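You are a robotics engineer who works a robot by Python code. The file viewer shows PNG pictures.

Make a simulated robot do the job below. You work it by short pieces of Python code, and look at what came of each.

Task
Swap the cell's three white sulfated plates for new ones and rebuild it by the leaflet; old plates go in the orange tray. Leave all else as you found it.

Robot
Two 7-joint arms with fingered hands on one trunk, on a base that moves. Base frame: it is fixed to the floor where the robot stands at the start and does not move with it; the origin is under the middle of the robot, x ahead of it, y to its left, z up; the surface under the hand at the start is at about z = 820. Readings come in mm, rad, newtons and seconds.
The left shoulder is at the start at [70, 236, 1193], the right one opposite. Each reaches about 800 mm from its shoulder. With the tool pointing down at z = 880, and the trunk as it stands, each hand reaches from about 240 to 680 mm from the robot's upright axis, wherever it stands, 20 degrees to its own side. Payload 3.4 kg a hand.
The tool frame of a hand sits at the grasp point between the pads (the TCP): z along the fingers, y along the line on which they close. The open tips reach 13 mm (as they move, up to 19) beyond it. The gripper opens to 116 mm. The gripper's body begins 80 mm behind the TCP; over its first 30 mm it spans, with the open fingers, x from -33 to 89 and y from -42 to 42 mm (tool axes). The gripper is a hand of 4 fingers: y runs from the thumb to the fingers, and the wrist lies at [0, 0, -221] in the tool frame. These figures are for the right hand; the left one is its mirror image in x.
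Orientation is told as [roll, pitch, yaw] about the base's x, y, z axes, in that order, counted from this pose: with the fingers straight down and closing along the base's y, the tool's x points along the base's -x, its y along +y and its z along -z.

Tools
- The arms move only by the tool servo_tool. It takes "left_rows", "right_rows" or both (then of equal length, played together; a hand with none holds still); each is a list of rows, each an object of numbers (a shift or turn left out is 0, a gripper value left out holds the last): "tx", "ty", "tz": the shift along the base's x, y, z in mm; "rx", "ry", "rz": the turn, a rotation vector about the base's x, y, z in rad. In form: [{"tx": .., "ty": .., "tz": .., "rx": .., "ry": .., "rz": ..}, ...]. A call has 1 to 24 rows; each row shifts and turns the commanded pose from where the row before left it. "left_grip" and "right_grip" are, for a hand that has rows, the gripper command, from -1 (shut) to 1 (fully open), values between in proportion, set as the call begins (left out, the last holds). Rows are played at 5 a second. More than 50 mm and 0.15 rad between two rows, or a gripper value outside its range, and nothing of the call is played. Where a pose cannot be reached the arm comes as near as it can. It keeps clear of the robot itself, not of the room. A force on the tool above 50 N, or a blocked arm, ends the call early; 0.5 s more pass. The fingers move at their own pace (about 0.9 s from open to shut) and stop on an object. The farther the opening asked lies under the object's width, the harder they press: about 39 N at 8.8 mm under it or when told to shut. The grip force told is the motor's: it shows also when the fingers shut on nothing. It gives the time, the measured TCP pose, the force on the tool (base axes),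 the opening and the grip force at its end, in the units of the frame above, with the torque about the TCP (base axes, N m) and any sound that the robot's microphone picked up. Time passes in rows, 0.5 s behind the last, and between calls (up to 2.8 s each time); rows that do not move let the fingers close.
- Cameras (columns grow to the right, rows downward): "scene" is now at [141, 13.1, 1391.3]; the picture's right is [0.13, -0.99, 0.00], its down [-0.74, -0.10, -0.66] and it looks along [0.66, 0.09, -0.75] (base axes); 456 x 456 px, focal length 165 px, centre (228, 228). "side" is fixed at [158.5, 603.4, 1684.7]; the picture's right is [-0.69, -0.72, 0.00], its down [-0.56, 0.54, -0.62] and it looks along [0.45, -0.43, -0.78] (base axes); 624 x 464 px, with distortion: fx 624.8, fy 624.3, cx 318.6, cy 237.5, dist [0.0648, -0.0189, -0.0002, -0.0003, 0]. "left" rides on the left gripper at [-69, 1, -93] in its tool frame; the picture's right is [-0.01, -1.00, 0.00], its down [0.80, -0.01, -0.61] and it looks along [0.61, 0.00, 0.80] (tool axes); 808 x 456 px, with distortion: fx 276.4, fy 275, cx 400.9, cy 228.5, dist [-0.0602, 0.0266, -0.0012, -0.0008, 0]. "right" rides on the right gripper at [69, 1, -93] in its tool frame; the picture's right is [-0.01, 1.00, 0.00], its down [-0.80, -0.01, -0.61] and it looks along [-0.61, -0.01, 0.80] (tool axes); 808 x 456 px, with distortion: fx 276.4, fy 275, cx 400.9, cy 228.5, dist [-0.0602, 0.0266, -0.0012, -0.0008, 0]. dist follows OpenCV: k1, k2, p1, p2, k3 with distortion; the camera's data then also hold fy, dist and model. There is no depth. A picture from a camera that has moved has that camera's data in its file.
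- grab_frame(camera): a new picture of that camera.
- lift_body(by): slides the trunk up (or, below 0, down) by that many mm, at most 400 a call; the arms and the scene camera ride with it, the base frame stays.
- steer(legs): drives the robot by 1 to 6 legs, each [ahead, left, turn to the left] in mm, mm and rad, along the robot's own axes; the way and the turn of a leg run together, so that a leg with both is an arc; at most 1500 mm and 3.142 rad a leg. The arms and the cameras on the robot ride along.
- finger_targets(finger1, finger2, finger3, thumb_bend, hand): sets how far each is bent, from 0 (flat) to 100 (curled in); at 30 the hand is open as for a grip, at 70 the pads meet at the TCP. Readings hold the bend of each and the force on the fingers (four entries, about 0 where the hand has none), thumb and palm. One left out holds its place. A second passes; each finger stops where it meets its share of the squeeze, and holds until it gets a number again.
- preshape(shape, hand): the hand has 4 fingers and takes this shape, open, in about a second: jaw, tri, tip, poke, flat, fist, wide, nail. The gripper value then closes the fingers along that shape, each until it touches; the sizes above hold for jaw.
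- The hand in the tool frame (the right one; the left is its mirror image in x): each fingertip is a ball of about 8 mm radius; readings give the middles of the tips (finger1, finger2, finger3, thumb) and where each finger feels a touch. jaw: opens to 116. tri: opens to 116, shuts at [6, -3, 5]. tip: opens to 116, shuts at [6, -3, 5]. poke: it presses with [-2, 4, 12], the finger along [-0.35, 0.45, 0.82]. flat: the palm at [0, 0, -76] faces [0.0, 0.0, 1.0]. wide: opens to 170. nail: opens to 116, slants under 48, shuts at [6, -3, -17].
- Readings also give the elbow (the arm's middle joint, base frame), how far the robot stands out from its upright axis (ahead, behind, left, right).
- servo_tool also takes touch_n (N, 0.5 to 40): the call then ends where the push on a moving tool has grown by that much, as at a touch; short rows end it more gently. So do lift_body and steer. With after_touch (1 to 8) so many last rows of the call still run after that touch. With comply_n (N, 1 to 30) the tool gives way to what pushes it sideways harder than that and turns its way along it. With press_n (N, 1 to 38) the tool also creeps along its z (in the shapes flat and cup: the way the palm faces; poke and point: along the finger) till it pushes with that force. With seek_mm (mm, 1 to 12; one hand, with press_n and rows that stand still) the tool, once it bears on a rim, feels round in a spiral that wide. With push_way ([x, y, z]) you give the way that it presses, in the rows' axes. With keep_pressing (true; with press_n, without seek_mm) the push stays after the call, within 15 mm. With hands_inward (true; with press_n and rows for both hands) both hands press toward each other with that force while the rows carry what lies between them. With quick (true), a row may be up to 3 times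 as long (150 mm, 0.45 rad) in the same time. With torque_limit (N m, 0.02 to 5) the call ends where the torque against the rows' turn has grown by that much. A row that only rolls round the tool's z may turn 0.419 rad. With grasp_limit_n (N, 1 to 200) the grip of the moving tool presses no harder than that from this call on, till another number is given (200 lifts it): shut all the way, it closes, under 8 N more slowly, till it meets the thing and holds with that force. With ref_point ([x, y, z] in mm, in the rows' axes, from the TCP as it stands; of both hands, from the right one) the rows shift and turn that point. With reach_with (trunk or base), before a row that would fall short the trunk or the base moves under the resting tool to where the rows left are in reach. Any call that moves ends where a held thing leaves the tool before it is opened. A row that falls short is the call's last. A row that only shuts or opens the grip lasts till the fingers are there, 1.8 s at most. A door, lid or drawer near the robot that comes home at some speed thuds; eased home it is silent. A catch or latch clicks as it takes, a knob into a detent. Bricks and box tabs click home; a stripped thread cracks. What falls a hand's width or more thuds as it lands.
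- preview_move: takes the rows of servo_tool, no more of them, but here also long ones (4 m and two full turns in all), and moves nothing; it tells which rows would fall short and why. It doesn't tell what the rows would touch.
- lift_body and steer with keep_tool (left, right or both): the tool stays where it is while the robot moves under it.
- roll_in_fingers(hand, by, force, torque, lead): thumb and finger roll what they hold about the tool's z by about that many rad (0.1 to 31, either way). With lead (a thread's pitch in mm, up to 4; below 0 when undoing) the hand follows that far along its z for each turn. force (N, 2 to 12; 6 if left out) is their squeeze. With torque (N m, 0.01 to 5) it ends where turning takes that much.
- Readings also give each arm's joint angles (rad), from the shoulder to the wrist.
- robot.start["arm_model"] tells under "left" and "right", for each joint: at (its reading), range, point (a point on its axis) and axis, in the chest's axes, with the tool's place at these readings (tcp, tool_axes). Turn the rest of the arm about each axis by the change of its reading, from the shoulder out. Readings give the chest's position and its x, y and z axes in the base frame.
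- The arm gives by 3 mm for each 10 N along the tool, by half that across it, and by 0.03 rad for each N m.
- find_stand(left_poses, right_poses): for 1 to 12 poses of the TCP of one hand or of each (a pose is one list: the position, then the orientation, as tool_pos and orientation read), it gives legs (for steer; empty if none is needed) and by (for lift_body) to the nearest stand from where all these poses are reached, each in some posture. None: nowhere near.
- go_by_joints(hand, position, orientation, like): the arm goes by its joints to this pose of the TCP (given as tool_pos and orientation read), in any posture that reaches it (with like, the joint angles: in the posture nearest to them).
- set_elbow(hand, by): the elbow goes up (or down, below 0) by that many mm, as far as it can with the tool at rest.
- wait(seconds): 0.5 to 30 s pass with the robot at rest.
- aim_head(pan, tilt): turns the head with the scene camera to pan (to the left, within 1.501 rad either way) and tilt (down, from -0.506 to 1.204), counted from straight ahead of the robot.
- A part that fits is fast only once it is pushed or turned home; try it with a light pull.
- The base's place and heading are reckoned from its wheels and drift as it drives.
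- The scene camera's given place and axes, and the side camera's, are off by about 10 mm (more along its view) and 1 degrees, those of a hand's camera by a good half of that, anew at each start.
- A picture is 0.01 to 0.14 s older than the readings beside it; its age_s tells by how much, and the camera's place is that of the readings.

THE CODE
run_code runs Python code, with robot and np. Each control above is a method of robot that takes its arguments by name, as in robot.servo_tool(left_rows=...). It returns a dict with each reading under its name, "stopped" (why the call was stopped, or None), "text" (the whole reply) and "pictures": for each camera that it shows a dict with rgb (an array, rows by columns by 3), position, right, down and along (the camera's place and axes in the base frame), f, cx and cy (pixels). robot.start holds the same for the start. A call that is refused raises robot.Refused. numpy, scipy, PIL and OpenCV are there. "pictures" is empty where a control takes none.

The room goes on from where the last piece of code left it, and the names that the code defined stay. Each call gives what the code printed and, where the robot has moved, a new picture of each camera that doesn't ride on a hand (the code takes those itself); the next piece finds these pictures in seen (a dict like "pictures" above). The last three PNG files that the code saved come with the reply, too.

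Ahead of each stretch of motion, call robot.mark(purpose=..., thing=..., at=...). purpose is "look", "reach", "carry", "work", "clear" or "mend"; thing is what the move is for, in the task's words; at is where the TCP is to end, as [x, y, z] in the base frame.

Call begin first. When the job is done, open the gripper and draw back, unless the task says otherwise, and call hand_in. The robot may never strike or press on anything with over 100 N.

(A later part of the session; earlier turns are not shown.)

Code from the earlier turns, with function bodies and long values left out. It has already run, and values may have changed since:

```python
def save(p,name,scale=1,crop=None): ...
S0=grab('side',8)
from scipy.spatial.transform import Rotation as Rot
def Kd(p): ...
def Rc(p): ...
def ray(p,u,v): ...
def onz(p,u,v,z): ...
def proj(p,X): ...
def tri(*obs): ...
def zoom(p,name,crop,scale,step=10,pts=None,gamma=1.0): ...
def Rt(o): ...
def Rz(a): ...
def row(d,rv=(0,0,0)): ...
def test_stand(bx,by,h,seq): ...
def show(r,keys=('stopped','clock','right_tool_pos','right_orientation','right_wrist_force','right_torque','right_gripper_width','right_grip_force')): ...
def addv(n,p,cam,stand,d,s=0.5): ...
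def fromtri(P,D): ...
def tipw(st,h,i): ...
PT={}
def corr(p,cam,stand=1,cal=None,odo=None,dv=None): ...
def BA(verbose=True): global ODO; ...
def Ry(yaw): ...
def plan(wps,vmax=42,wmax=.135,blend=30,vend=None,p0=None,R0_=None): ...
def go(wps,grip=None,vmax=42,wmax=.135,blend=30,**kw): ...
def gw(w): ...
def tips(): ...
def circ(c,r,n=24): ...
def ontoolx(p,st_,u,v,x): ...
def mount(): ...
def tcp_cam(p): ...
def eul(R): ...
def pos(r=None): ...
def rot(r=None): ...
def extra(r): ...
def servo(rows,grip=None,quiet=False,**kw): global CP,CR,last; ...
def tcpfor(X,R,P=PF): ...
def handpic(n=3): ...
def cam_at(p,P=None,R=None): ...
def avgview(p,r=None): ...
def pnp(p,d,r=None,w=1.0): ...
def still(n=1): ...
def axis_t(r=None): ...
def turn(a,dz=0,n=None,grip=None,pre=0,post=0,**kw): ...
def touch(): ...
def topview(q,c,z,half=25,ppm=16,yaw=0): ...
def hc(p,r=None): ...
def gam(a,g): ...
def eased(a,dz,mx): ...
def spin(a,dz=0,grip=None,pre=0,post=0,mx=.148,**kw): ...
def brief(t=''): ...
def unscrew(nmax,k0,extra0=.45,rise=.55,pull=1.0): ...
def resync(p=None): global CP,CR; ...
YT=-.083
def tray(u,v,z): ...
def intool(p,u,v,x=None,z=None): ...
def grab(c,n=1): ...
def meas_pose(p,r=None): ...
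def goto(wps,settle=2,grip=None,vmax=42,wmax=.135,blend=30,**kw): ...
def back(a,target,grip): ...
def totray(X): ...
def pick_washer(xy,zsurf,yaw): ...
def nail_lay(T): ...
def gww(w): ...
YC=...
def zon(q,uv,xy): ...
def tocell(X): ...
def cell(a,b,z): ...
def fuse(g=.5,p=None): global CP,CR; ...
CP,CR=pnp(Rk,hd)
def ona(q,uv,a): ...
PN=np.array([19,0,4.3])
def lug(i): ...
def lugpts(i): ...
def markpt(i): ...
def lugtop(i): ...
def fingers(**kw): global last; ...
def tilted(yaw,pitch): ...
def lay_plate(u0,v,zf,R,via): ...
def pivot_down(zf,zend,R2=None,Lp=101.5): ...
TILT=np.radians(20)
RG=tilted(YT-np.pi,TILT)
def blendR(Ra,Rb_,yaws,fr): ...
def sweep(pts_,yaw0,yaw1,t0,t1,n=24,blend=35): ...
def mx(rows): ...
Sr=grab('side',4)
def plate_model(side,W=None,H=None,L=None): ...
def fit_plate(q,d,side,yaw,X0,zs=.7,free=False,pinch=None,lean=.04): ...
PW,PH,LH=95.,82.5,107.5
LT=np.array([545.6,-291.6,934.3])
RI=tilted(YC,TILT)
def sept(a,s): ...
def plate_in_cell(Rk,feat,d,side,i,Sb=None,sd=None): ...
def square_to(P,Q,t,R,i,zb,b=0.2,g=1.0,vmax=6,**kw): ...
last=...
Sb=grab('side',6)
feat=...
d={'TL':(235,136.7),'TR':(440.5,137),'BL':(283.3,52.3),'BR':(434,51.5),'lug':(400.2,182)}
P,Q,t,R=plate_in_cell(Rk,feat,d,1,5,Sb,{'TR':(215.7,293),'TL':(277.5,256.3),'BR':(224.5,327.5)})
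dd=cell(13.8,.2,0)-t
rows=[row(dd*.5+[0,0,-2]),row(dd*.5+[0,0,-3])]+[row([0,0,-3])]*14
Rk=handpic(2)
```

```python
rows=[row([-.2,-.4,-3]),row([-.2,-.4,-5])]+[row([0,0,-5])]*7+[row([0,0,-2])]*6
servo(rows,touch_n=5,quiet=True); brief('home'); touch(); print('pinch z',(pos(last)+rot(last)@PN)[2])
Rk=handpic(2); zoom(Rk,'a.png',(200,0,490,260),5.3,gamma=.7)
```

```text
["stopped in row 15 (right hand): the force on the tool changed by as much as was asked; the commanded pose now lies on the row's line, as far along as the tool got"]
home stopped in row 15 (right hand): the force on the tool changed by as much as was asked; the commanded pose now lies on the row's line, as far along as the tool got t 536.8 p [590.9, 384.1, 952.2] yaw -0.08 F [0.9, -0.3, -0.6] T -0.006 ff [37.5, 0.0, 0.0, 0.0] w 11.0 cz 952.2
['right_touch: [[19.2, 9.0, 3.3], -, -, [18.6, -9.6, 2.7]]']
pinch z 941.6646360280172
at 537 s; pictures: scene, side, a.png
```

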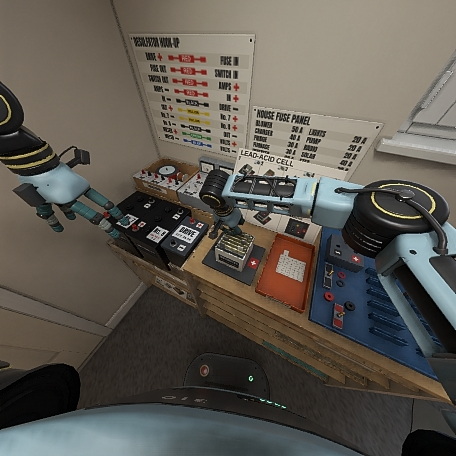

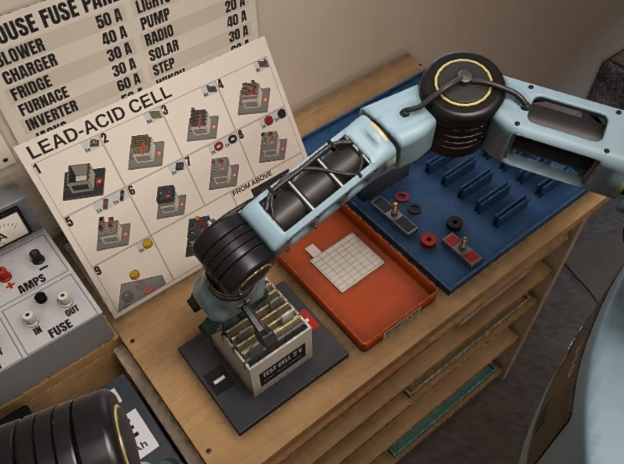

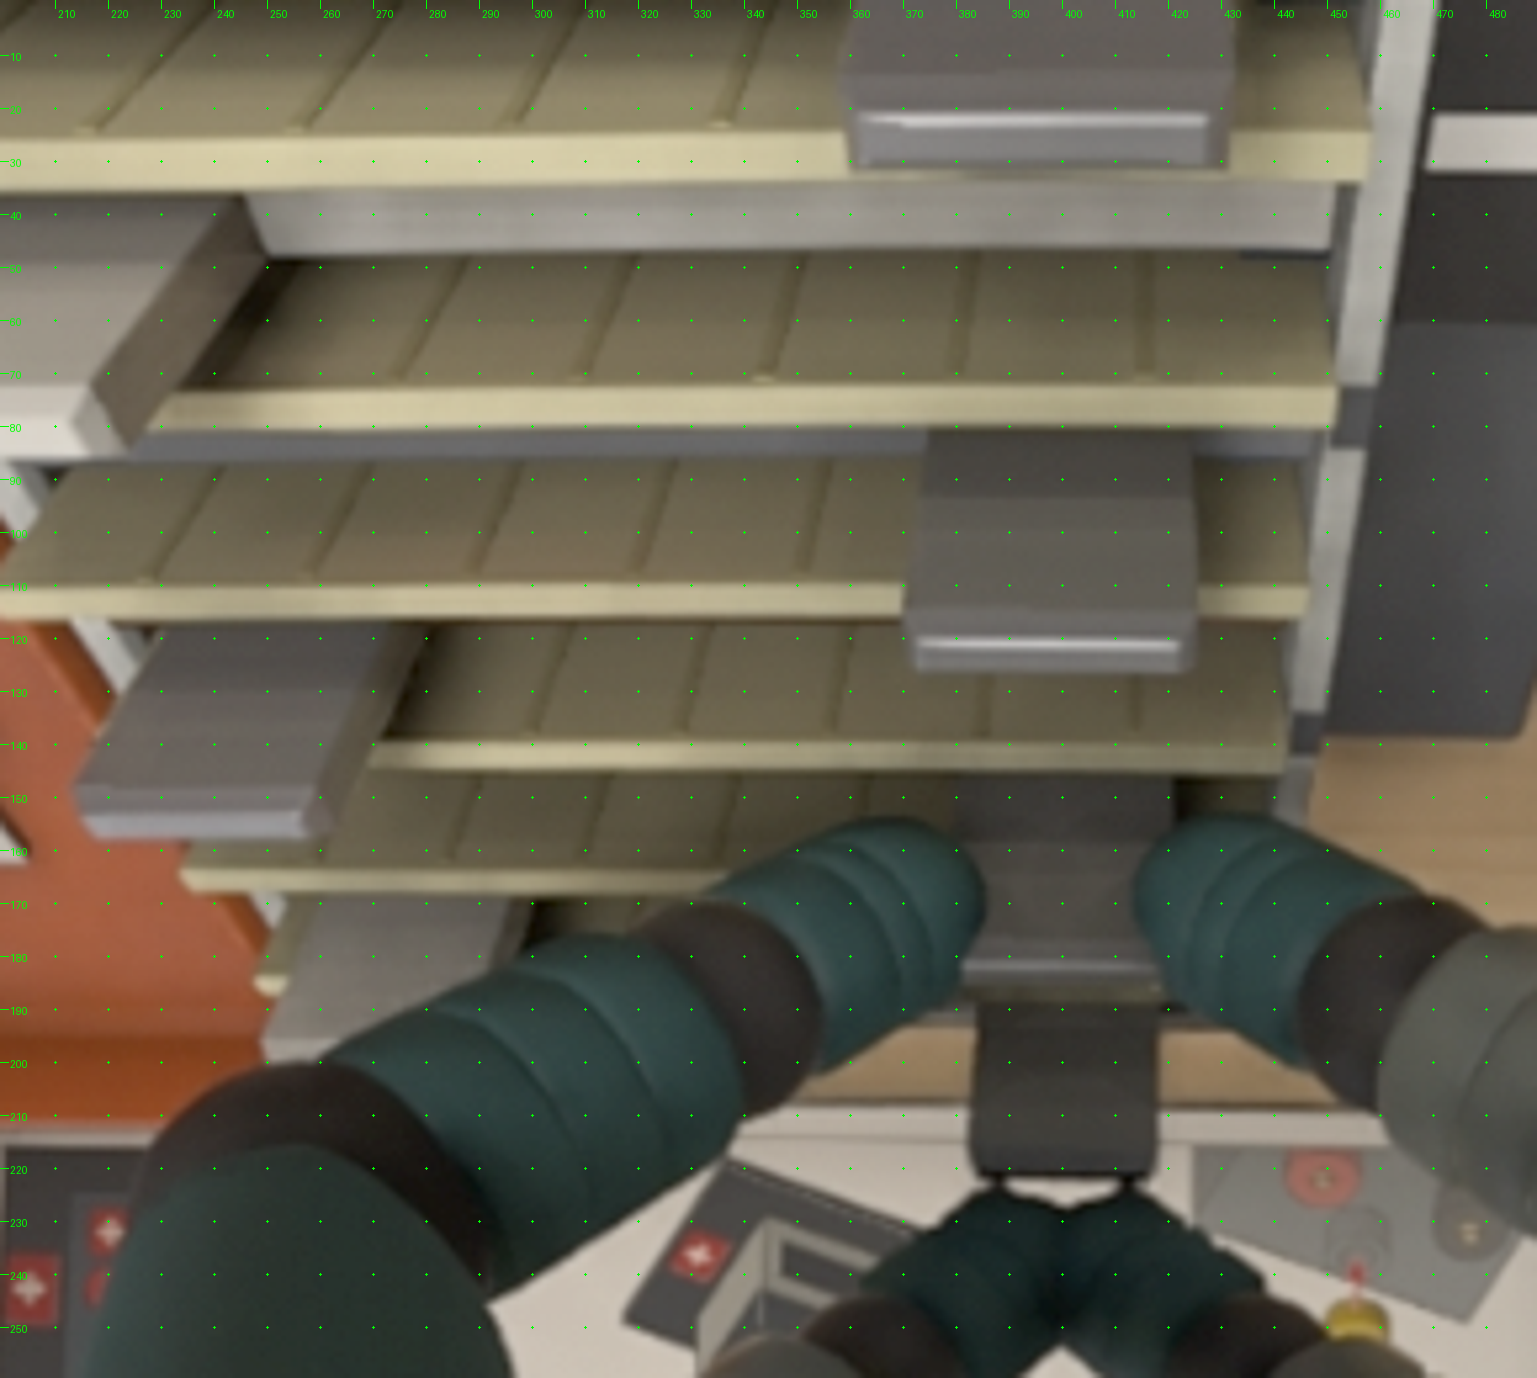

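```python
fuse(.5,Rk)
robot.mark(purpose='clear',thing='new grey plate',at=(pos()+[0,0,30]).tolist())
servo([row([0,0,.5])]+still(1),grip=gww(31),quiet=True); touch()
L=tcpfor(lug(2),RI,PN)
robot.mark(purpose='reach',thing='white plate 2',at=L.tolist())
goto([(pos()+[0,0,42],None),(L+[0,0,48],RI),(L+[0,0,19],RI)],blend=16,vmax=[16,24,10])
Rk=handpic(4); q=hc(Rk)
zoom(Rk,'a.png',(330,20,620,270),5.3,gamma=.7,pts=proj(q,[markpt(i) for i in range(1,8)]+[lugtop(i) for i in range(1,8)]+[PT['cFR'],PT['cFL']]))
```

```text
[]
{'stopped': None, 'clock': 540.5, 'tool_pos': [542.3, 326.7, 971.9], 'orientation': [-0.006, -0.351, -0.081], 'wrist_force': [-0.1, -0.1, -0.3], 'torque': [0.02, -0.02, 0.02], 'gripper_width': 30.2, 'grip_force': 0.0}
   cmd [544.1 326.8 973. ] [ 0.    -0.349 -0.084]
at 541 s; pictures: scene, side, a.png
```

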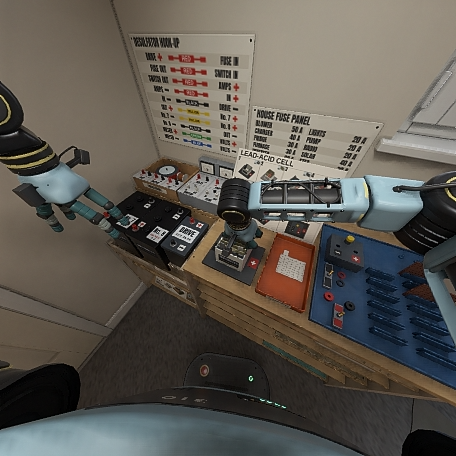

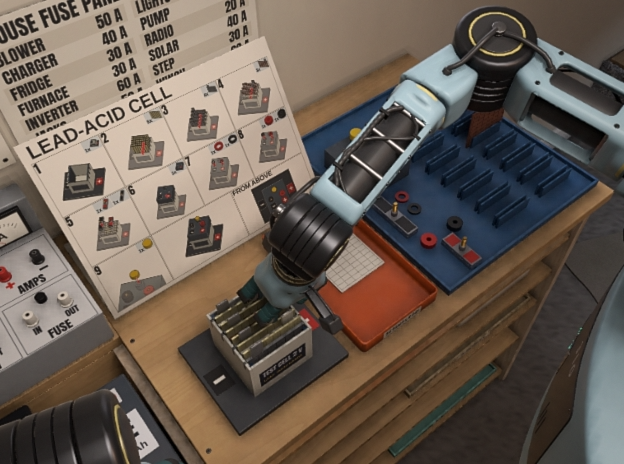

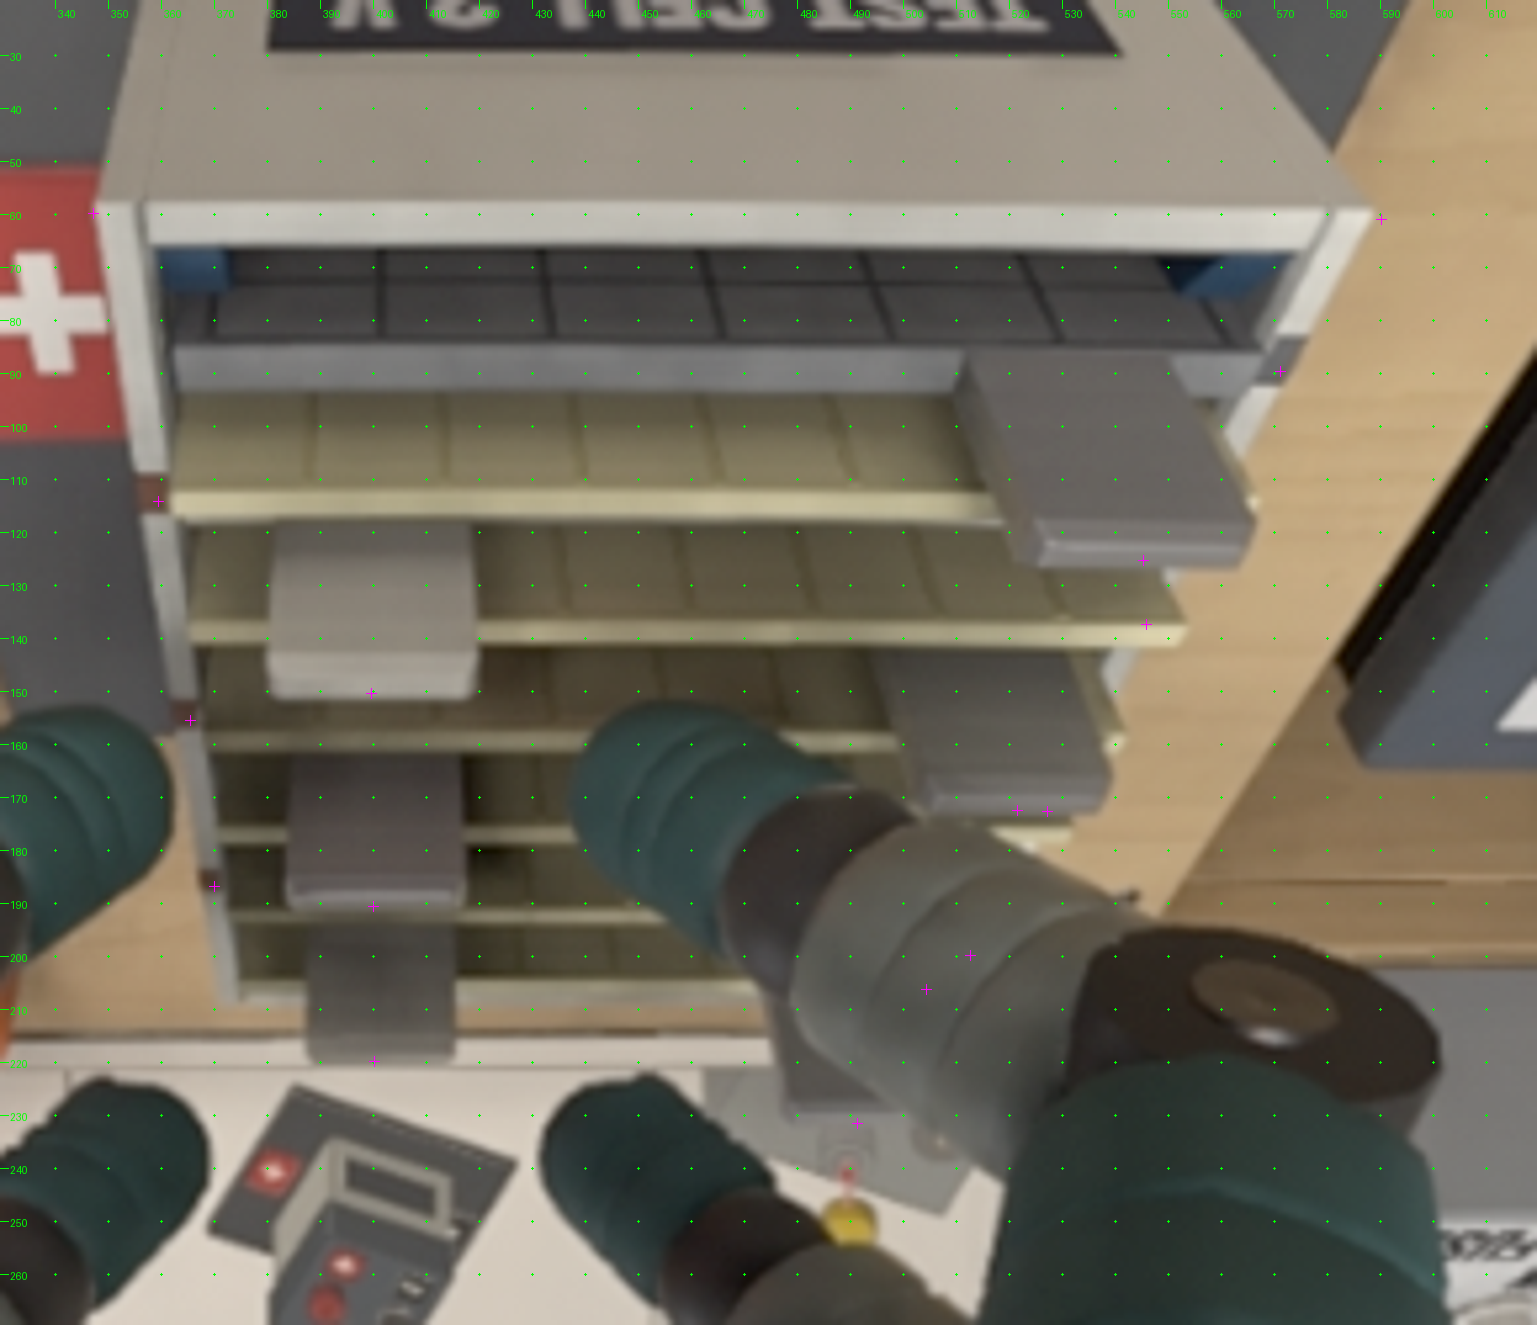

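```python
def take_lug(Rk,feat,uv,i):
    P,Q=pnp(Rk,feat); q=cam_at(Rk,P,Q); lt=onz(q,*uv,948.7); print('lug',tocell(lt).round(1),'pinch',tocell(P+Q@PN).round(1),last['right_joint angles'],last['right_elbow'])
    a=(i-4)*13.8; lc=tocell(lt); lt=cell(a+np.clip(lc[0]-a,-.8,.8),lc[1],943)
    d=lt-(P+Q@PN); print(d.round(1))
    go([(pos()+d,None)],vmax=9,touch_n=6,quiet=True)
    if last['stopped']: brief('stop'); return False
    servo(still(6),grip=-1,grasp_limit_n=200,quiet=True); brief('pinch'); touch(); return min(last['right_finger forces'][0],last['right_finger forces'][4])>25
def draw_out(i):
    robot.mark(purpose='work',thing=f'white plate {i}',at=(pos()+[0,0,125]).tolist())
    servo([row([0,0,1.5]),row([0,0,3])]+[row([0,0,5])]*3,touch_n=10,quiet=True); brief('lift')
    if last['stopped']: return False
    goto([(pos()+[0,0,106],None)],vmax=16,settle=0); touch(); return True
feat={'cFR':(347.5,57.7),'cFL':(589,58.7),markpt(2):(358.5,112.5),markpt(4):(364.3,154.3),markpt(1):(570.3,87.5),'base+':(337.7,78.7),'screwB':(543.5,189)}
if take_lug(Rk,feat,(400,147.7),2):
    print(robot.preview_move(right_rows=[row([0,0,126])])['text'].split('\n')[0])
```

```text
pnp shift [ 0.4809  0.2608  0.7129 -0.0007  0.0021 -0.0026] res 1.6
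lug [-27.8 -29.5 948.7] pinch [-27.7 -29.6 962.4] [1.744, 0.232, -1.778, 1.738, 1.368, -1.475, 0.288] [485.2, 30.7, 1235.6]
[ -0.1   0.1 -19.4]
pinch None t 544.0 p [544.2, 325.9, 952.5] yaw -0.081 F [0.6, -2.0, -0.1] T 0.088 ff [36.4, 0.1, 0.0, 0.1] w 9.6 cz 953.6
['right_touch: [[19.1, 10.0, 4.6], -, -, [18.8, -6.8, 3.3]]']
every row is in reach
at 544 s; pictures: scene, side
```

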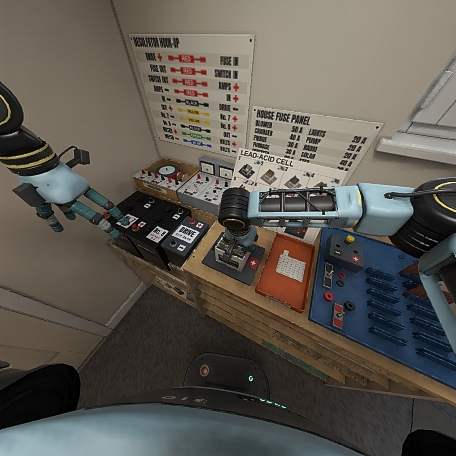

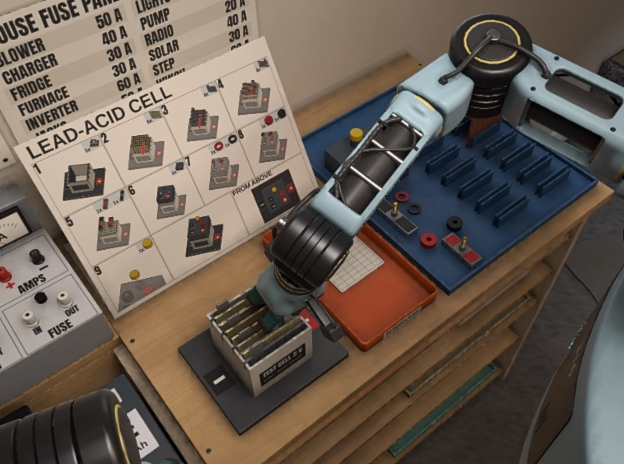

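```python
servo([row([0,-.8,.5])],quiet=True)
if draw_out(2):
    Rk=handpic(1); save(Rk,'a.png',1.5)
    RO=tilted(YT,TILT)
    X=tray(26,78,827+101.5)
    wp=[([520,165,1075],RO),(tcpfor(X+[0,0,60],RO,PN),RO),(tcpfor(X,RO,PN),RO),(tcpfor(tray(127,78,841),Ry(YT),PN),Ry(YT))]
    print(robot.preview_move(right_rows=plan(wp,vmax=40))['text'])
```

```text
lift None t 545.9 p [543.6, 326.1, 970.3] yaw -0.08 F [0.7, 1.4, -2.9] T -0.028 ff [37.3, 0.0, 0.0, 0.0] w 9.5 cz 973.6
{'stopped': None, 'clock': 548.1, 'tool_pos': [542.0, 325.4, 1077.7], 'orientation': [0.0, -0.348, -0.081], 'wrist_force': [1.2, -0.5, -2.7], 'torque': [-0.09, -0.02, 0.01], 'gripper_width': 9.6, 'grip_force': 38.9}
   cmd [ 544.   326.1 1079.6] [ 0.    -0.349 -0.084]
['right_touch: [[17.5, 10.6, 3.9], -, -, [17.9, -6.7, 3.2]]']
every row is in reach
right fingertips at the last pose, as now bent (base frame): [[568.0, 151.0, 840.0], [604.0, 136.0, 841.0], [604.0, 128.0, 841.0], [566.0, 124.0, 841.0]]
at 548 s; pictures: scene, side, a.png
```

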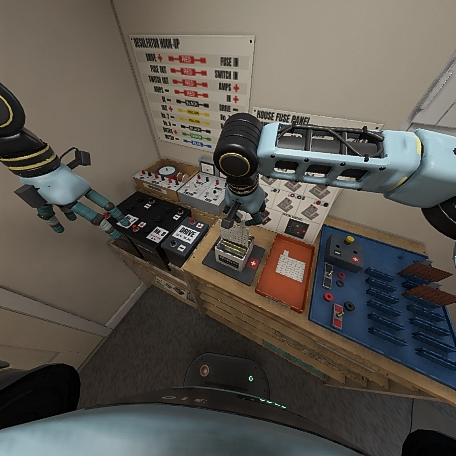

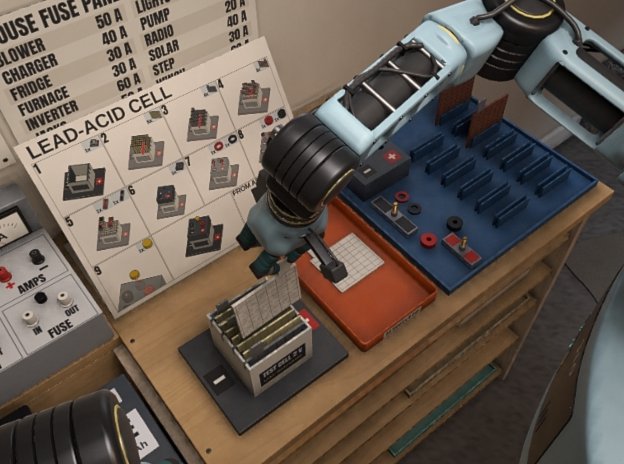

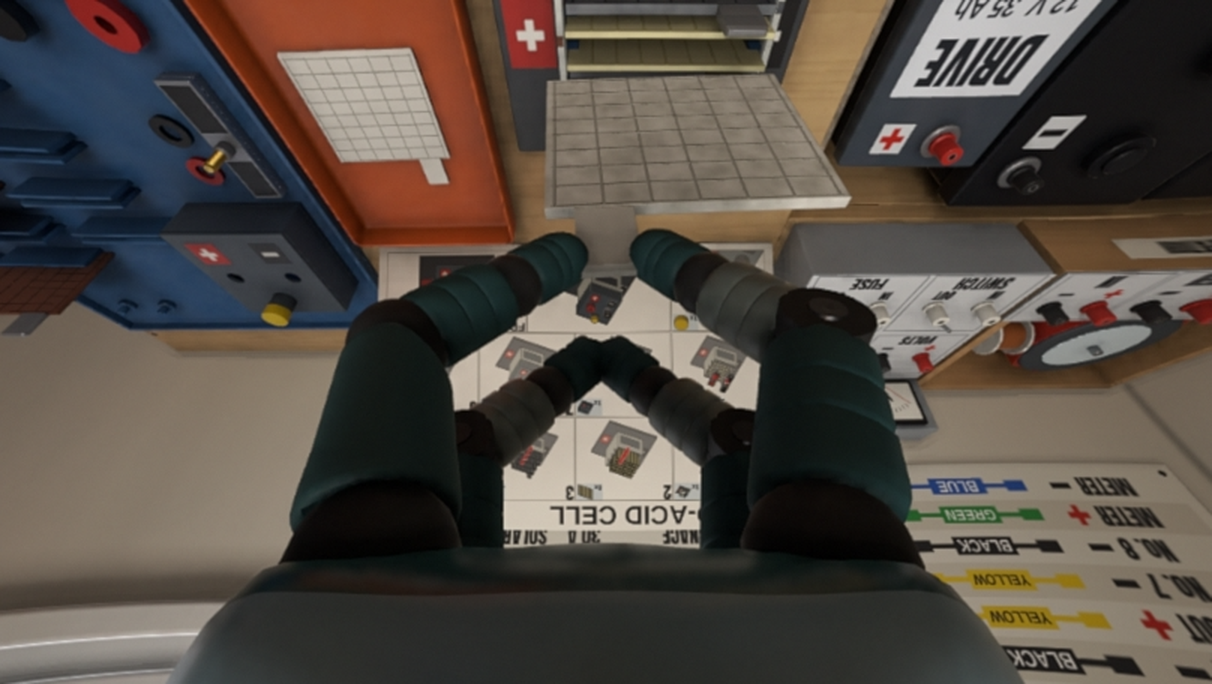

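```python
robot.mark(purpose='carry',thing='white plate 2',at=tcpfor(tray(127,78,841),Ry(YT),PN).tolist())
if lay_plate(26,78,827,RO,[([515,175,1072],RO)]):
    zf=(pos()+CR@PN)[2]-101.5; print('floor',zf)
    rows=pivot_down(zf,zf+13,Ry(YT))
    servo(still(1)+rows+still(1),grasp_limit_n=12,quiet=True); brief('flat'); touch()
    Rb=handpic(1); save(Rb,'b.png',1.5)
```

```text
{'stopped': None, 'clock': 551.4, 'tool_pos': [481.5, 143.1, 947.3], 'orientation': [-0.001, -0.347, -0.081], 'wrist_force': [0.6, 0.0, -1.9], 'torque': [-0.06, -0.06, 0.0], 'gripper_width': 9.5, 'grip_force': 38.8}
   cmd [483.4 141.5 948. ] [-0.    -0.349 -0.083]
["stopped in row 9 (right hand): the force on the tool changed by as much as was asked; the commanded pose now lies on the row's line, as far along as the tool got"]
edge down stopped in row 9 (right hand): the force on the tool changed by as much as was asked; the commanded pose now lies on the row's line, as far along as the tool got t 553.6 p [482.6, 143.3, 938.3] yaw -0.08 F [-0.3, 0.0, -1.2] T -0.03 ff [39.3, 0.0, 0.1, 0.1] w 9.7 cz 938.3
floor 826.3112258274481
flat None t 557.4 p [582.7, 134.4, 842.8] yaw -0.086 F [0.7, -0.6, -0.8] T 0.03 ff [11.6, 0.0, 0.0, 0.0] w 8.3 cz 843.6
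['right_touch: [[17.7, 9.0, 3.5], -, -, [18.1, -9.0, 5.0]]']
at 557 s; pictures: scene, side, b.png
```

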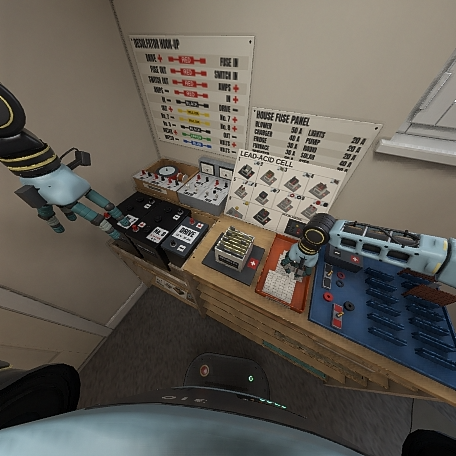

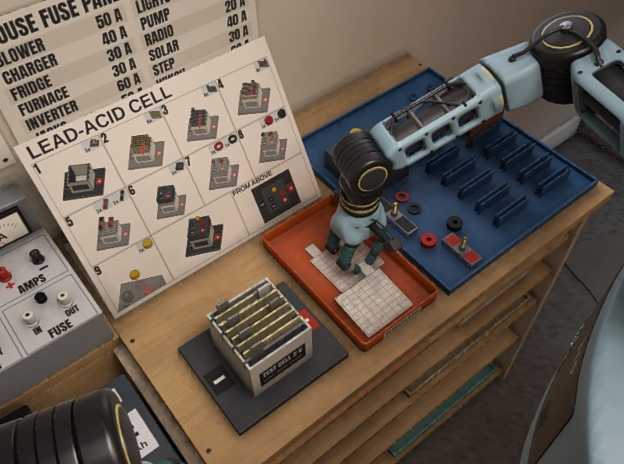

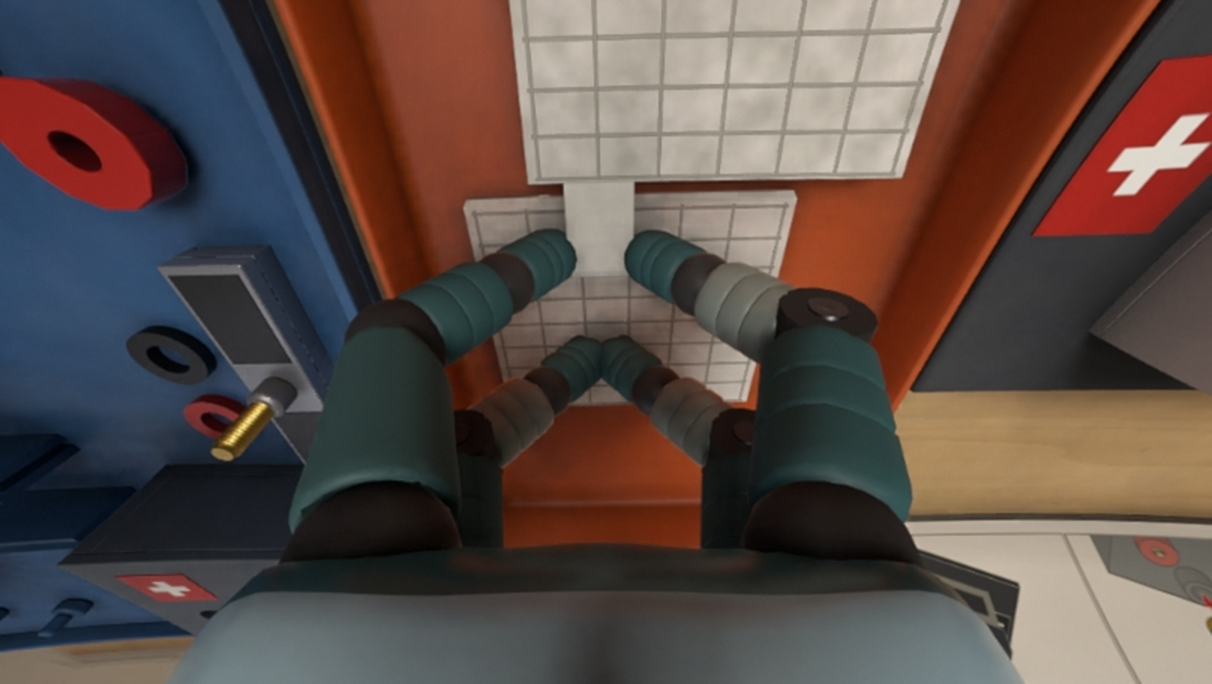

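```python
qs=corr(Sr,'side',None)
off=LT-onz(qs,539.3,109.3,934.3); print(off)
B1=onz(qs,482.3,99.7,934.3)+off; B2=onz(corr(S0,'side',None),448.5,77,934.3)+off; print(B1,B2)
B1p=np.array([630.7,-238.8,928.3]); B1p[:2]=(B1p[:2]+B1[:2])/2
robot.mark(purpose='clear',thing='white plate 2',at=(pos()+[0,0,60]).tolist())
servo(still(2),grip=gww(33),quiet=True); touch()
rows=sweep([pos()+[0,0,100],[600,-50,990],tcpfor(B1p+[0,0,72],RG,PN),tcpfor(B1p+[0,0,45],RG,PN)],YT,YT-np.pi,0,TILT,blend=28); print(mx(rows))
pv=robot.preview_move(right_rows=rows)['text'].split('\n')[0]; print(pv)
if pv.startswith('every'):
    robot.mark(purpose='reach',thing='new brown plate',at=tcpfor(B1p,RG,PN).tolist())
    servo(rows,grasp_limit_n=200,quiet=True); brief()
    goto([(tcpfor(B1p+[0,0,22],RG,PN),RG)],vmax=11); print(last['right_joint angles'])
    Rk=handpic(3); q=hc(Rk)
    zoom(Rk,'a.png',(320,0,610,270),5.3,gamma=.6)
```

```text
[0.88433384 0.6043431  0.        ]
[ 632.71046652 -239.86429245  934.3       ] [ 718.21175863 -246.71496169  934.3       ]
[]
(np.float64(21.6), np.float64(0.138))
every row is in reach
 None t 564.8 p [612.4, -240.8, 981.8] yaw 3.057 F [-0.7, -0.2, 0.2] T 0.015 ff [0.0, 0.1, 0.1, 0.0] w 31.6 cz 983.8
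{'stopped': None, 'clock': 566.0, 'tool_pos': [616.2, -239.4, 960.7], 'orientation': [0.003, -0.352, 3.057], 'wrist_force': [0.2, 0.3, -0.3], 'torque': [0.0, 0.04, 0.01], 'gripper_width': 31.6, 'grip_force': 0.0}
   cmd [ 615.4 -238.   960.8] [ 0.    -0.349  3.059]
[1.611, 1.241, -1.751, 0.981, 1.684, -1.812, 1.642]
at 566 s; pictures: scene, side, a.png
```

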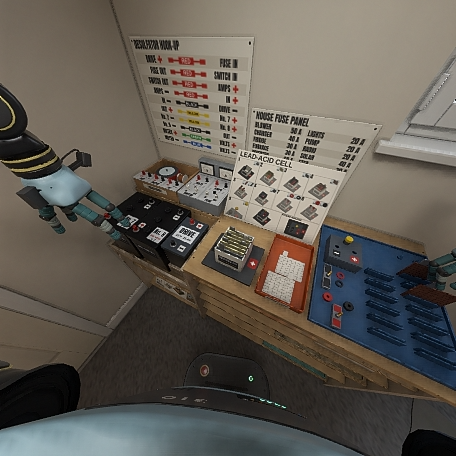

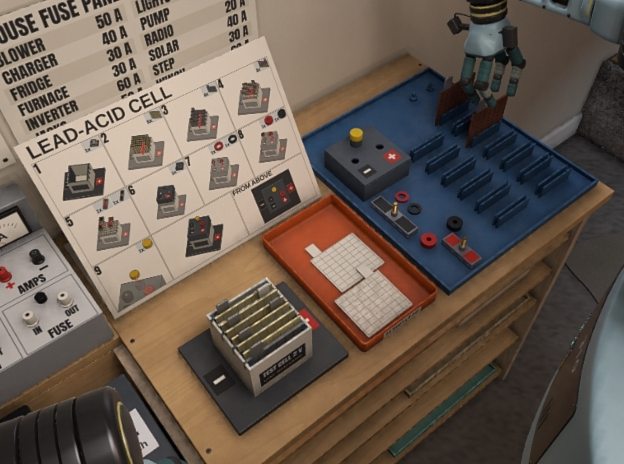

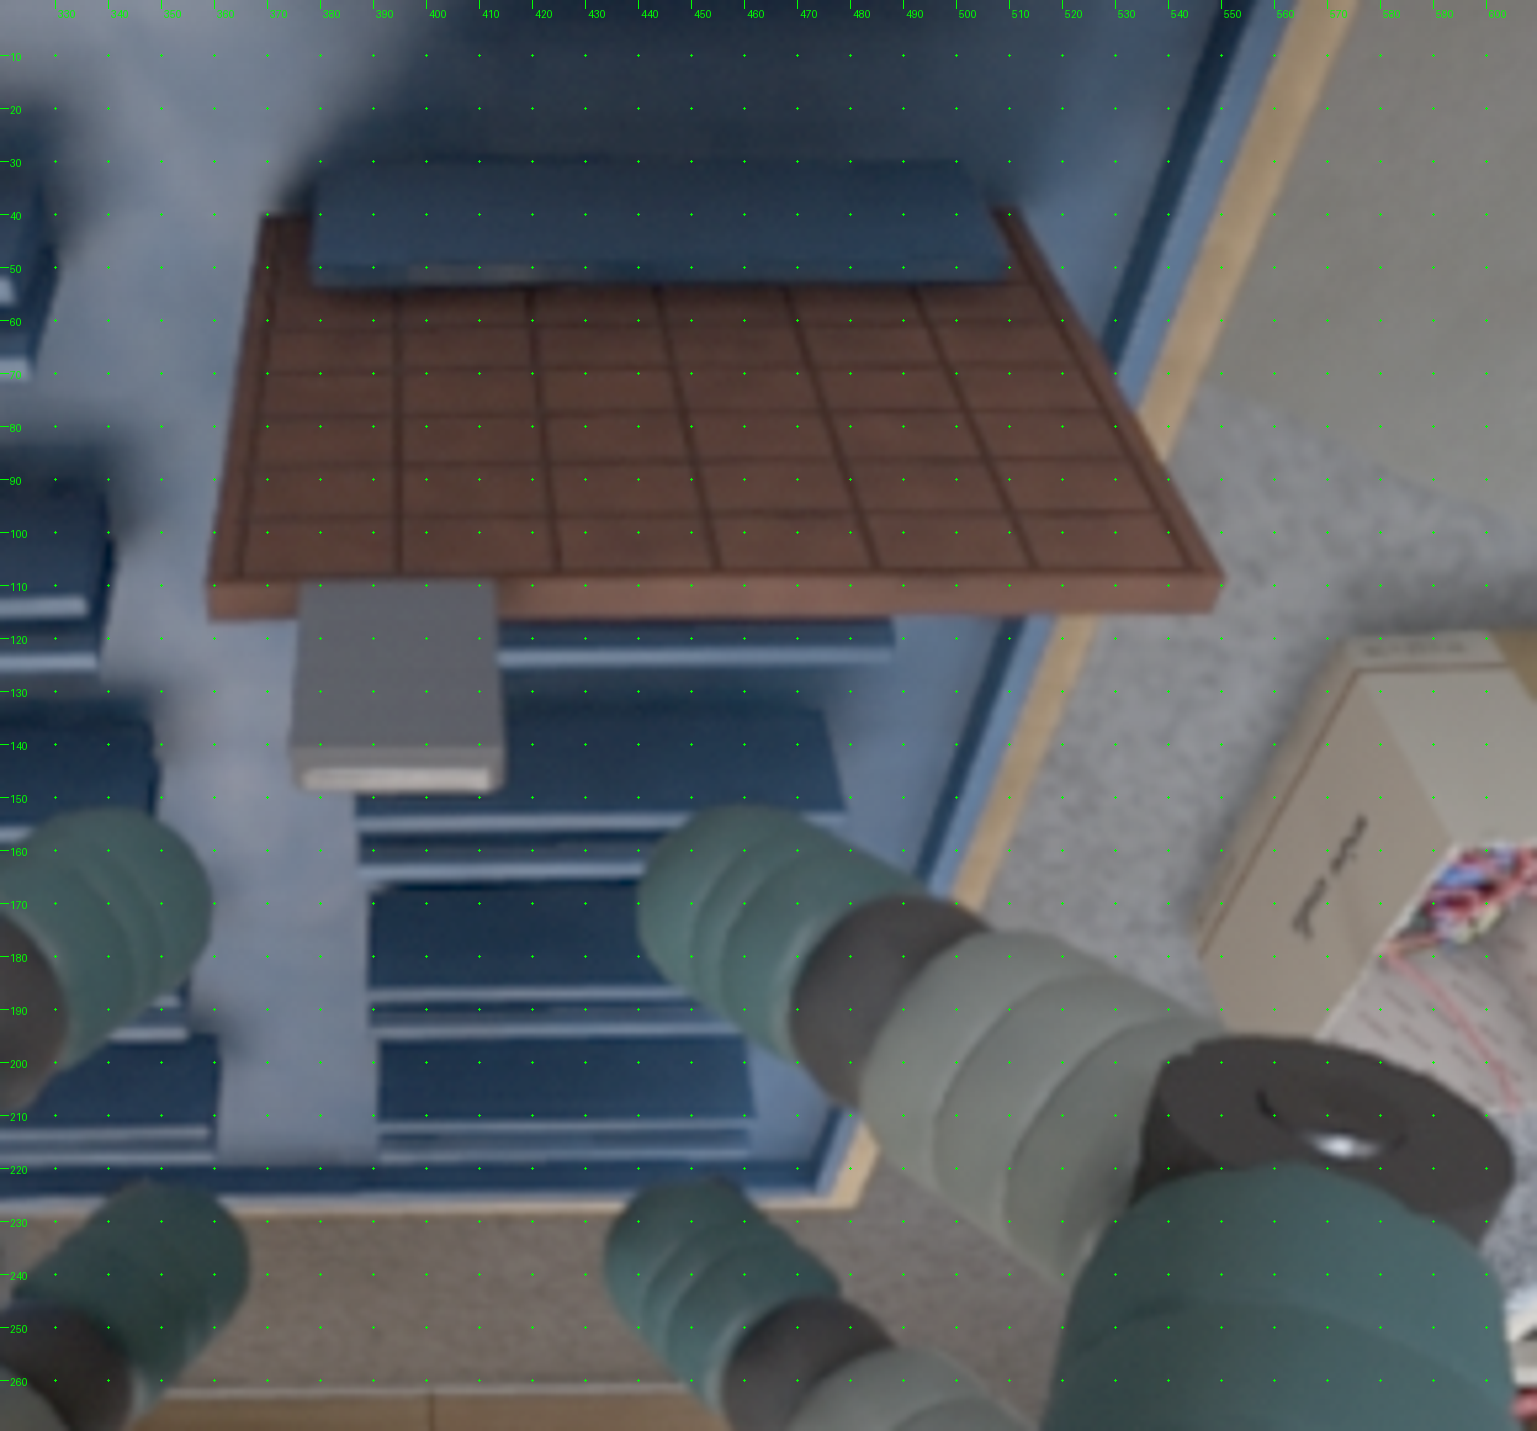

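```python
import inspect
d={'TL':(358.7,109),'TR':(550.7,107.5),'BL':(369,39.7),'BR':(511.7,38.5),'lug':(394.5,145.3)}
P,Q=meas_pose(Rk); q=cam_at(Rk,P,Q)
out=fit_plate(q,d,-1,YT-np.pi,[628.2,-268.7,827.5])
print(out)
```

```text
fit [ 628.69  -268.822  828.593    0.001   -0.033    0.009] res [ 0.4  0.2  0.   0.2  0.5 -0.  -0.7 -0.4 -0.2 -0.3]
(array([ 628.689724  , -268.82237143,  828.59254015]), array([[-0.99675443, -0.07354353,  0.03274086],
       [ 0.07353575, -0.99729154, -0.00144326],
       [ 0.03275833,  0.00096904,  0.99946283]]), array([ 628.689724  , -268.82237143,  828.59254015,    0.00096957,
         -0.03276419,    0.00935822]))
at 566 s; pictures: none, as the robot has not moved
```

```python
t,R,x=out
tg=t+R@np.array([0,-30,LH-6]); pin=P+Q@PN
print(tg,pin,tg-pin)
zoom(Rk,'a.png',(0,0,808,456),1.6,step=0,pts=list(d.values()))
```

```text
[ 634.21922717 -239.05011654  930.00894628] [ 633.04673669 -241.24614905  950.23522167] [  1.17249048   2.19603251 -20.22627538]
at 566 s; pictures: a.png
```

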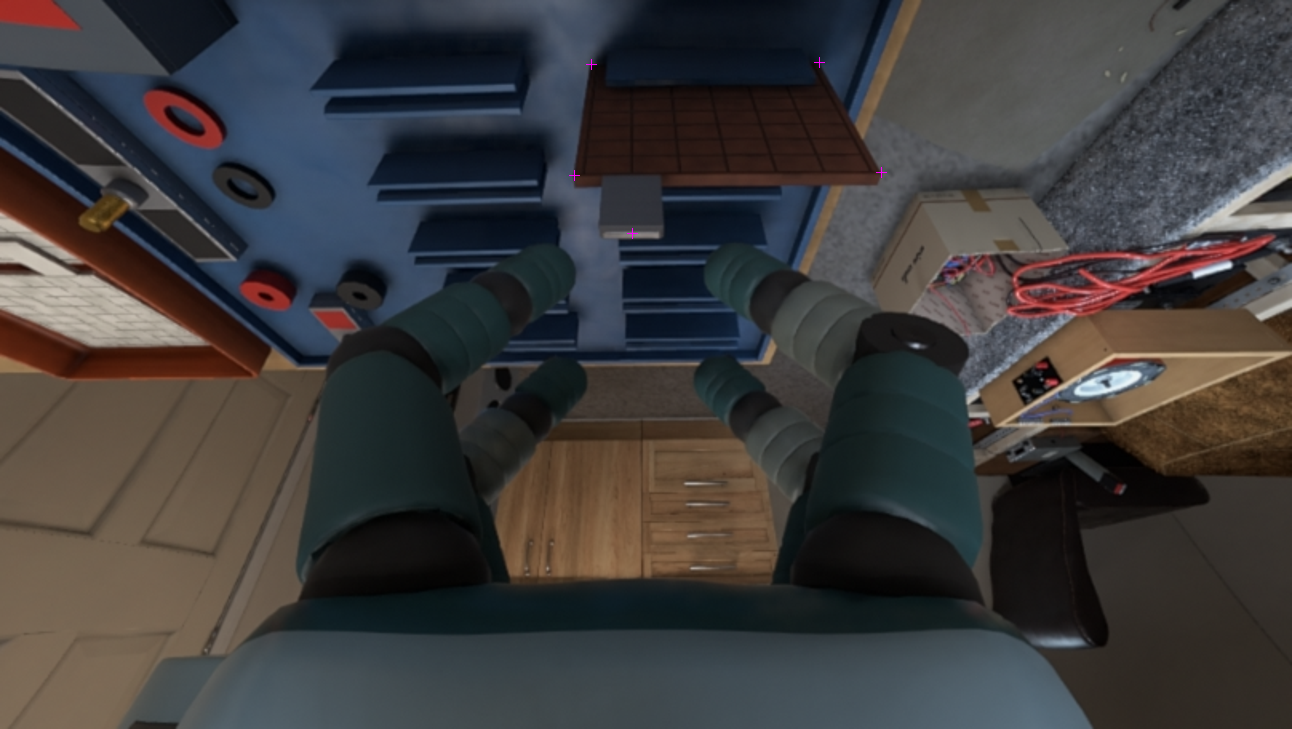

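```python
dd=tg-pin
robot.mark(purpose='reach',thing='new brown plate',at=(pos()+dd).tolist())
go([(pos()+dd,None)],vmax=9,touch_n=6,quiet=True); brief('down')
if not last['stopped']:
    servo(still(6),grip=-1,grasp_limit_n=200,quiet=True); brief('pinch'); touch(); tips()
Rk=handpic(); zoom(Rk,'a.png',(250,0,650,300),3,step=10)
print(pos(),last['right_joint angles'])
```

```text
down None t 567.4 p [616.2, -237.3, 939.9] yaw 3.058 F [-0.4, 0.8, -0.1] T 0.035 ff [0.1, 0.1, 0.0, 0.1] w 31.6 cz 940.6
pinch None t 569.3 p [616.3, -237.5, 939.5] yaw 3.058 F [-0.1, -0.5, -1.0] T -0.02 ff [36.0, 0.0, 0.1, 0.0] w 10.2 cz 940.6
['right_touch: [[19.2, 9.4, 4.7], -, -, [17.5, -8.0, 3.4]]']
tips [[19.3, 14.1, 4.0], [-18.3, 3.1, 3.8], [-19.2, -5.1, 4.5], [18.2, -12.3, 3.0]] bend [66.0, 72.0, 71.0, 65.0] ff [36.0, 0.0, 0.1, 0.0, 35.7, 0.0]
[ 616.55065104 -235.77784622  940.61278561] [1.562, 1.234, -1.752, 0.977, 1.696, -1.765, 1.644]
at 569 s; pictures: scene, side, a.png
```

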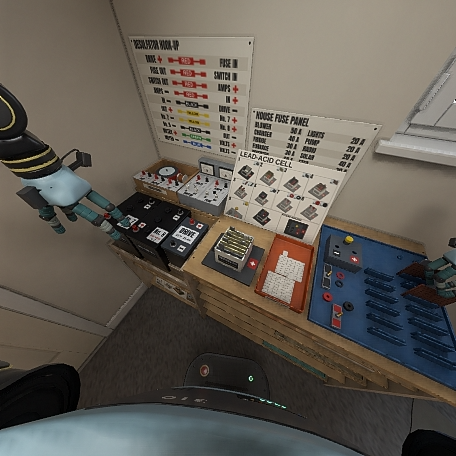

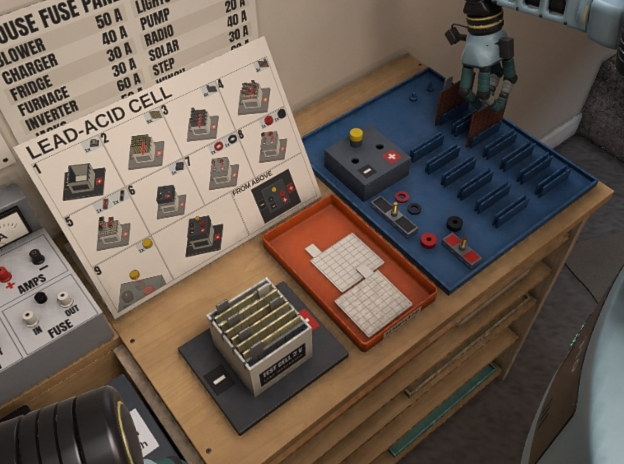

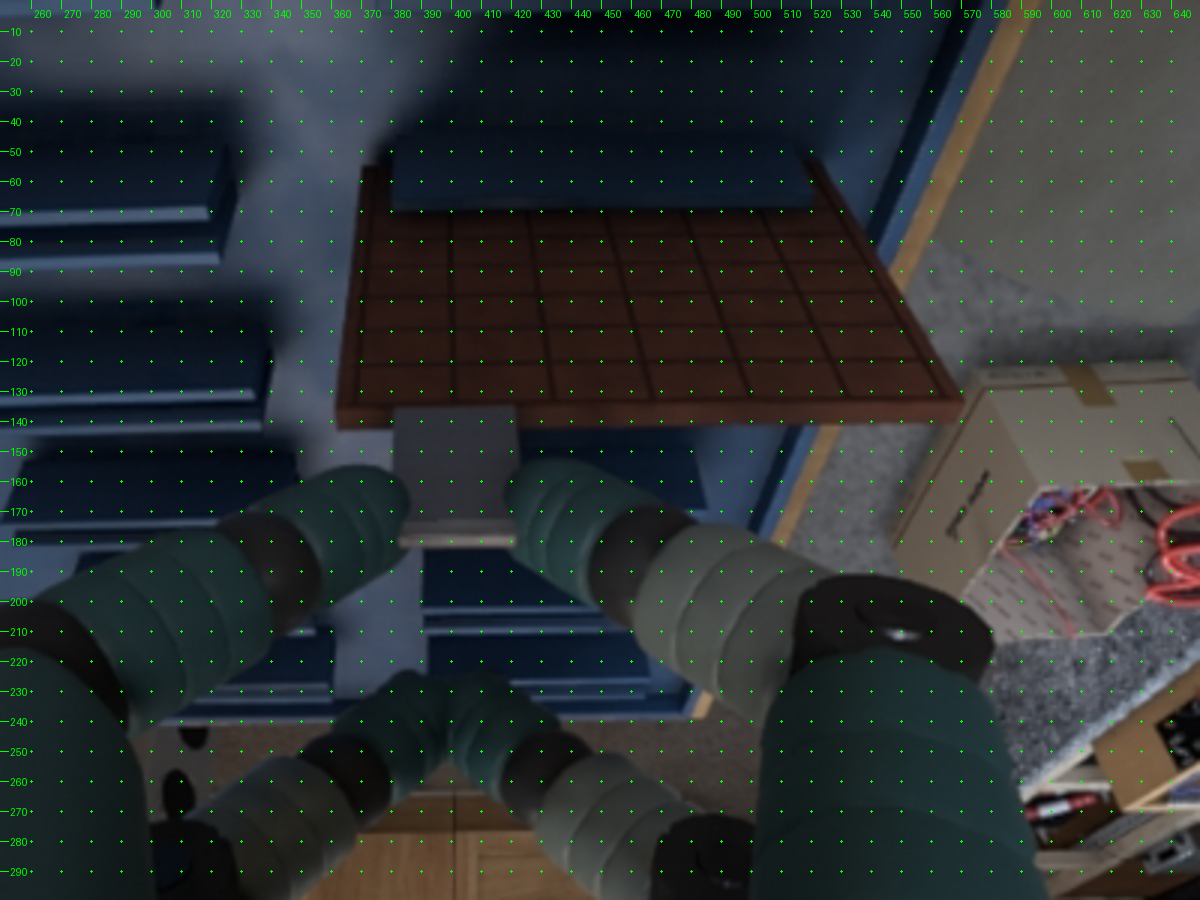

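```python
end=tcpfor(lug(2)+[0,0,128],RI,PN); print(end)
robot.mark(purpose='carry',thing='new brown plate',at=end.tolist())
servo([row([0,0,1.5]),row([0,0,3])]+[row([0,0,5])]*2,touch_n=10,quiet=True); brief('lift'); 
if not last['stopped']:
    goto([(pos()+[0,0,34],None)],vmax=14,settle=0); touch()
def clearance(rows,side=-1):
    p=pos().copy();R=CR.copy()
    for w in rows:
        p=p+[w['tx'],w['ty'],w['tz']]; R=Rot.from_rotvec([w['rx'],w['ry'],w['rz']]).as_matrix()@R
        pin=p+R@PN; ey=R[:,1]
        a=pin+ey*(-side*77.5)-[0,0,101.5]; b=pin+ey*(side*17.5)-[0,0,101.5]
        print(p.round(0),'far corner',a.round(0),'near',b.round(0))
rows=sweep([[530,-200,1005],[550,90,1020],[570,195,1076],end+[0,-50,4],end],YT-np.pi,YC,TILT,TILT)
print(mx(rows)); clearance(rows); print(robot.preview_move(right_rows=rows)['text'])
Rk=handpic(); zoom(Rk,'a.png',(250,0,650,300),3,step=10)
```

```text
[ 544.07665068  326.79983735 1082.03906099]
lift None t 570.7 p [616.2, -236.9, 952.3] yaw 3.059 F [-0.1, 0.8, -2.0] T 0.065 ff [37.5, 0.0, 0.0, 0.1] w 10.5 cz 955.1
{'stopped': None, 'clock': 571.8, 'tool_pos': [614.6, -236.7, 987.3], 'orientation': [-0.002, -0.356, 3.051], 'wrist_force': [-0.7, 0.4, -1.8], 'torque': [0.03, 0.03, -0.02], 'gripper_width': 10.5, 'grip_force': 38.6}
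   cmd [ 616.6 -235.8  989.1] [ 0.    -0.349  3.059]
['right_touch: [[19.7, 11.1, 3.7], -, -, [18.4, -8.2, 2.9]]']
(np.float64(27.6), np.float64(0.137))
[ 604. -231.  991.] far corner [ 619. -308.  879.] near [ 621. -213.  879.]
[ 579. -220.  996.] far corner [ 605. -295.  884.] near [ 593. -201.  884.]
[ 554. -209. 1001.] far corner [ 590. -280.  889.] near [ 565. -188.  889.]
[ 536. -190. 1005.] far corner [ 581. -255.  893.] near [ 544. -167.  893.]
[ 533. -163. 1007.] far corner [ 586. -221.  895.] near [ 538. -139.  895.]
[ 534. -135. 1008.] far corner [ 596. -186.  896.] near [ 536. -111.  896.]
[ 536. -108. 1010.] far corner [ 604. -149.  898.] near [535. -84. 898.]
[ 538.  -80. 1011.] far corner [ 611. -112.  899.] near [534. -57. 899.]
[ 540.  -53. 1013.] far corner [616. -75. 901.] near [532. -30. 901.]
[ 542.  -25. 1014.] far corner [620. -37. 902.] near [531.  -4. 902.]
[ 544.    2. 1015.] far corner [623.   2. 903.] near [530.  22. 903.]
[ 546.   30. 1017.] far corner [624.  40. 905.] near [530.  47. 905.]
[ 548.   57. 1018.] far corner [624.  78. 906.] near [529.  72. 906.]
[ 550.   84. 1022.] far corner [623. 115. 910.] near [530.  97. 910.]
[ 554.  110. 1031.] far corner [622. 151. 919.] near [532. 120. 919.]
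[ 558.  134. 1044.] far corner [620. 184. 932.] near [535. 141. 932.]
[ 563.  158. 1056.] far corner [617. 216. 944.] near [539. 162. 944.]
[ 566.  183. 1068.] far corner [612. 247. 956.] near [542. 183. 956.]
[ 564.  209. 1077.] far corner [601. 279. 965.] near [541. 206. 965.]
[ 557.  235. 1081.] far corner [584. 310. 969.] near [534. 229. 969.]
[ 549.  261. 1084.] far corner [565. 339. 972.] near [527. 252. 972.]
[ 545.  288. 1085.] far corner [550. 367. 973.] near [524. 276. 973.]
[ 544.  316. 1083.] far corner [539. 395. 971.] near [525. 301. 971.]
[ 544.  327. 1082.] far corner [534. 405. 970.] near [526. 311. 970.]
every row is in reach
right fingertips at the last pose, as now bent (base frame): [[528.0, 342.0, 1071.0], [563.0, 327.0, 1084.0], [562.0, 319.0, 1084.0], [525.0, 316.0, 1073.0]]
at 572 s; pictures: scene, side, a.png
```

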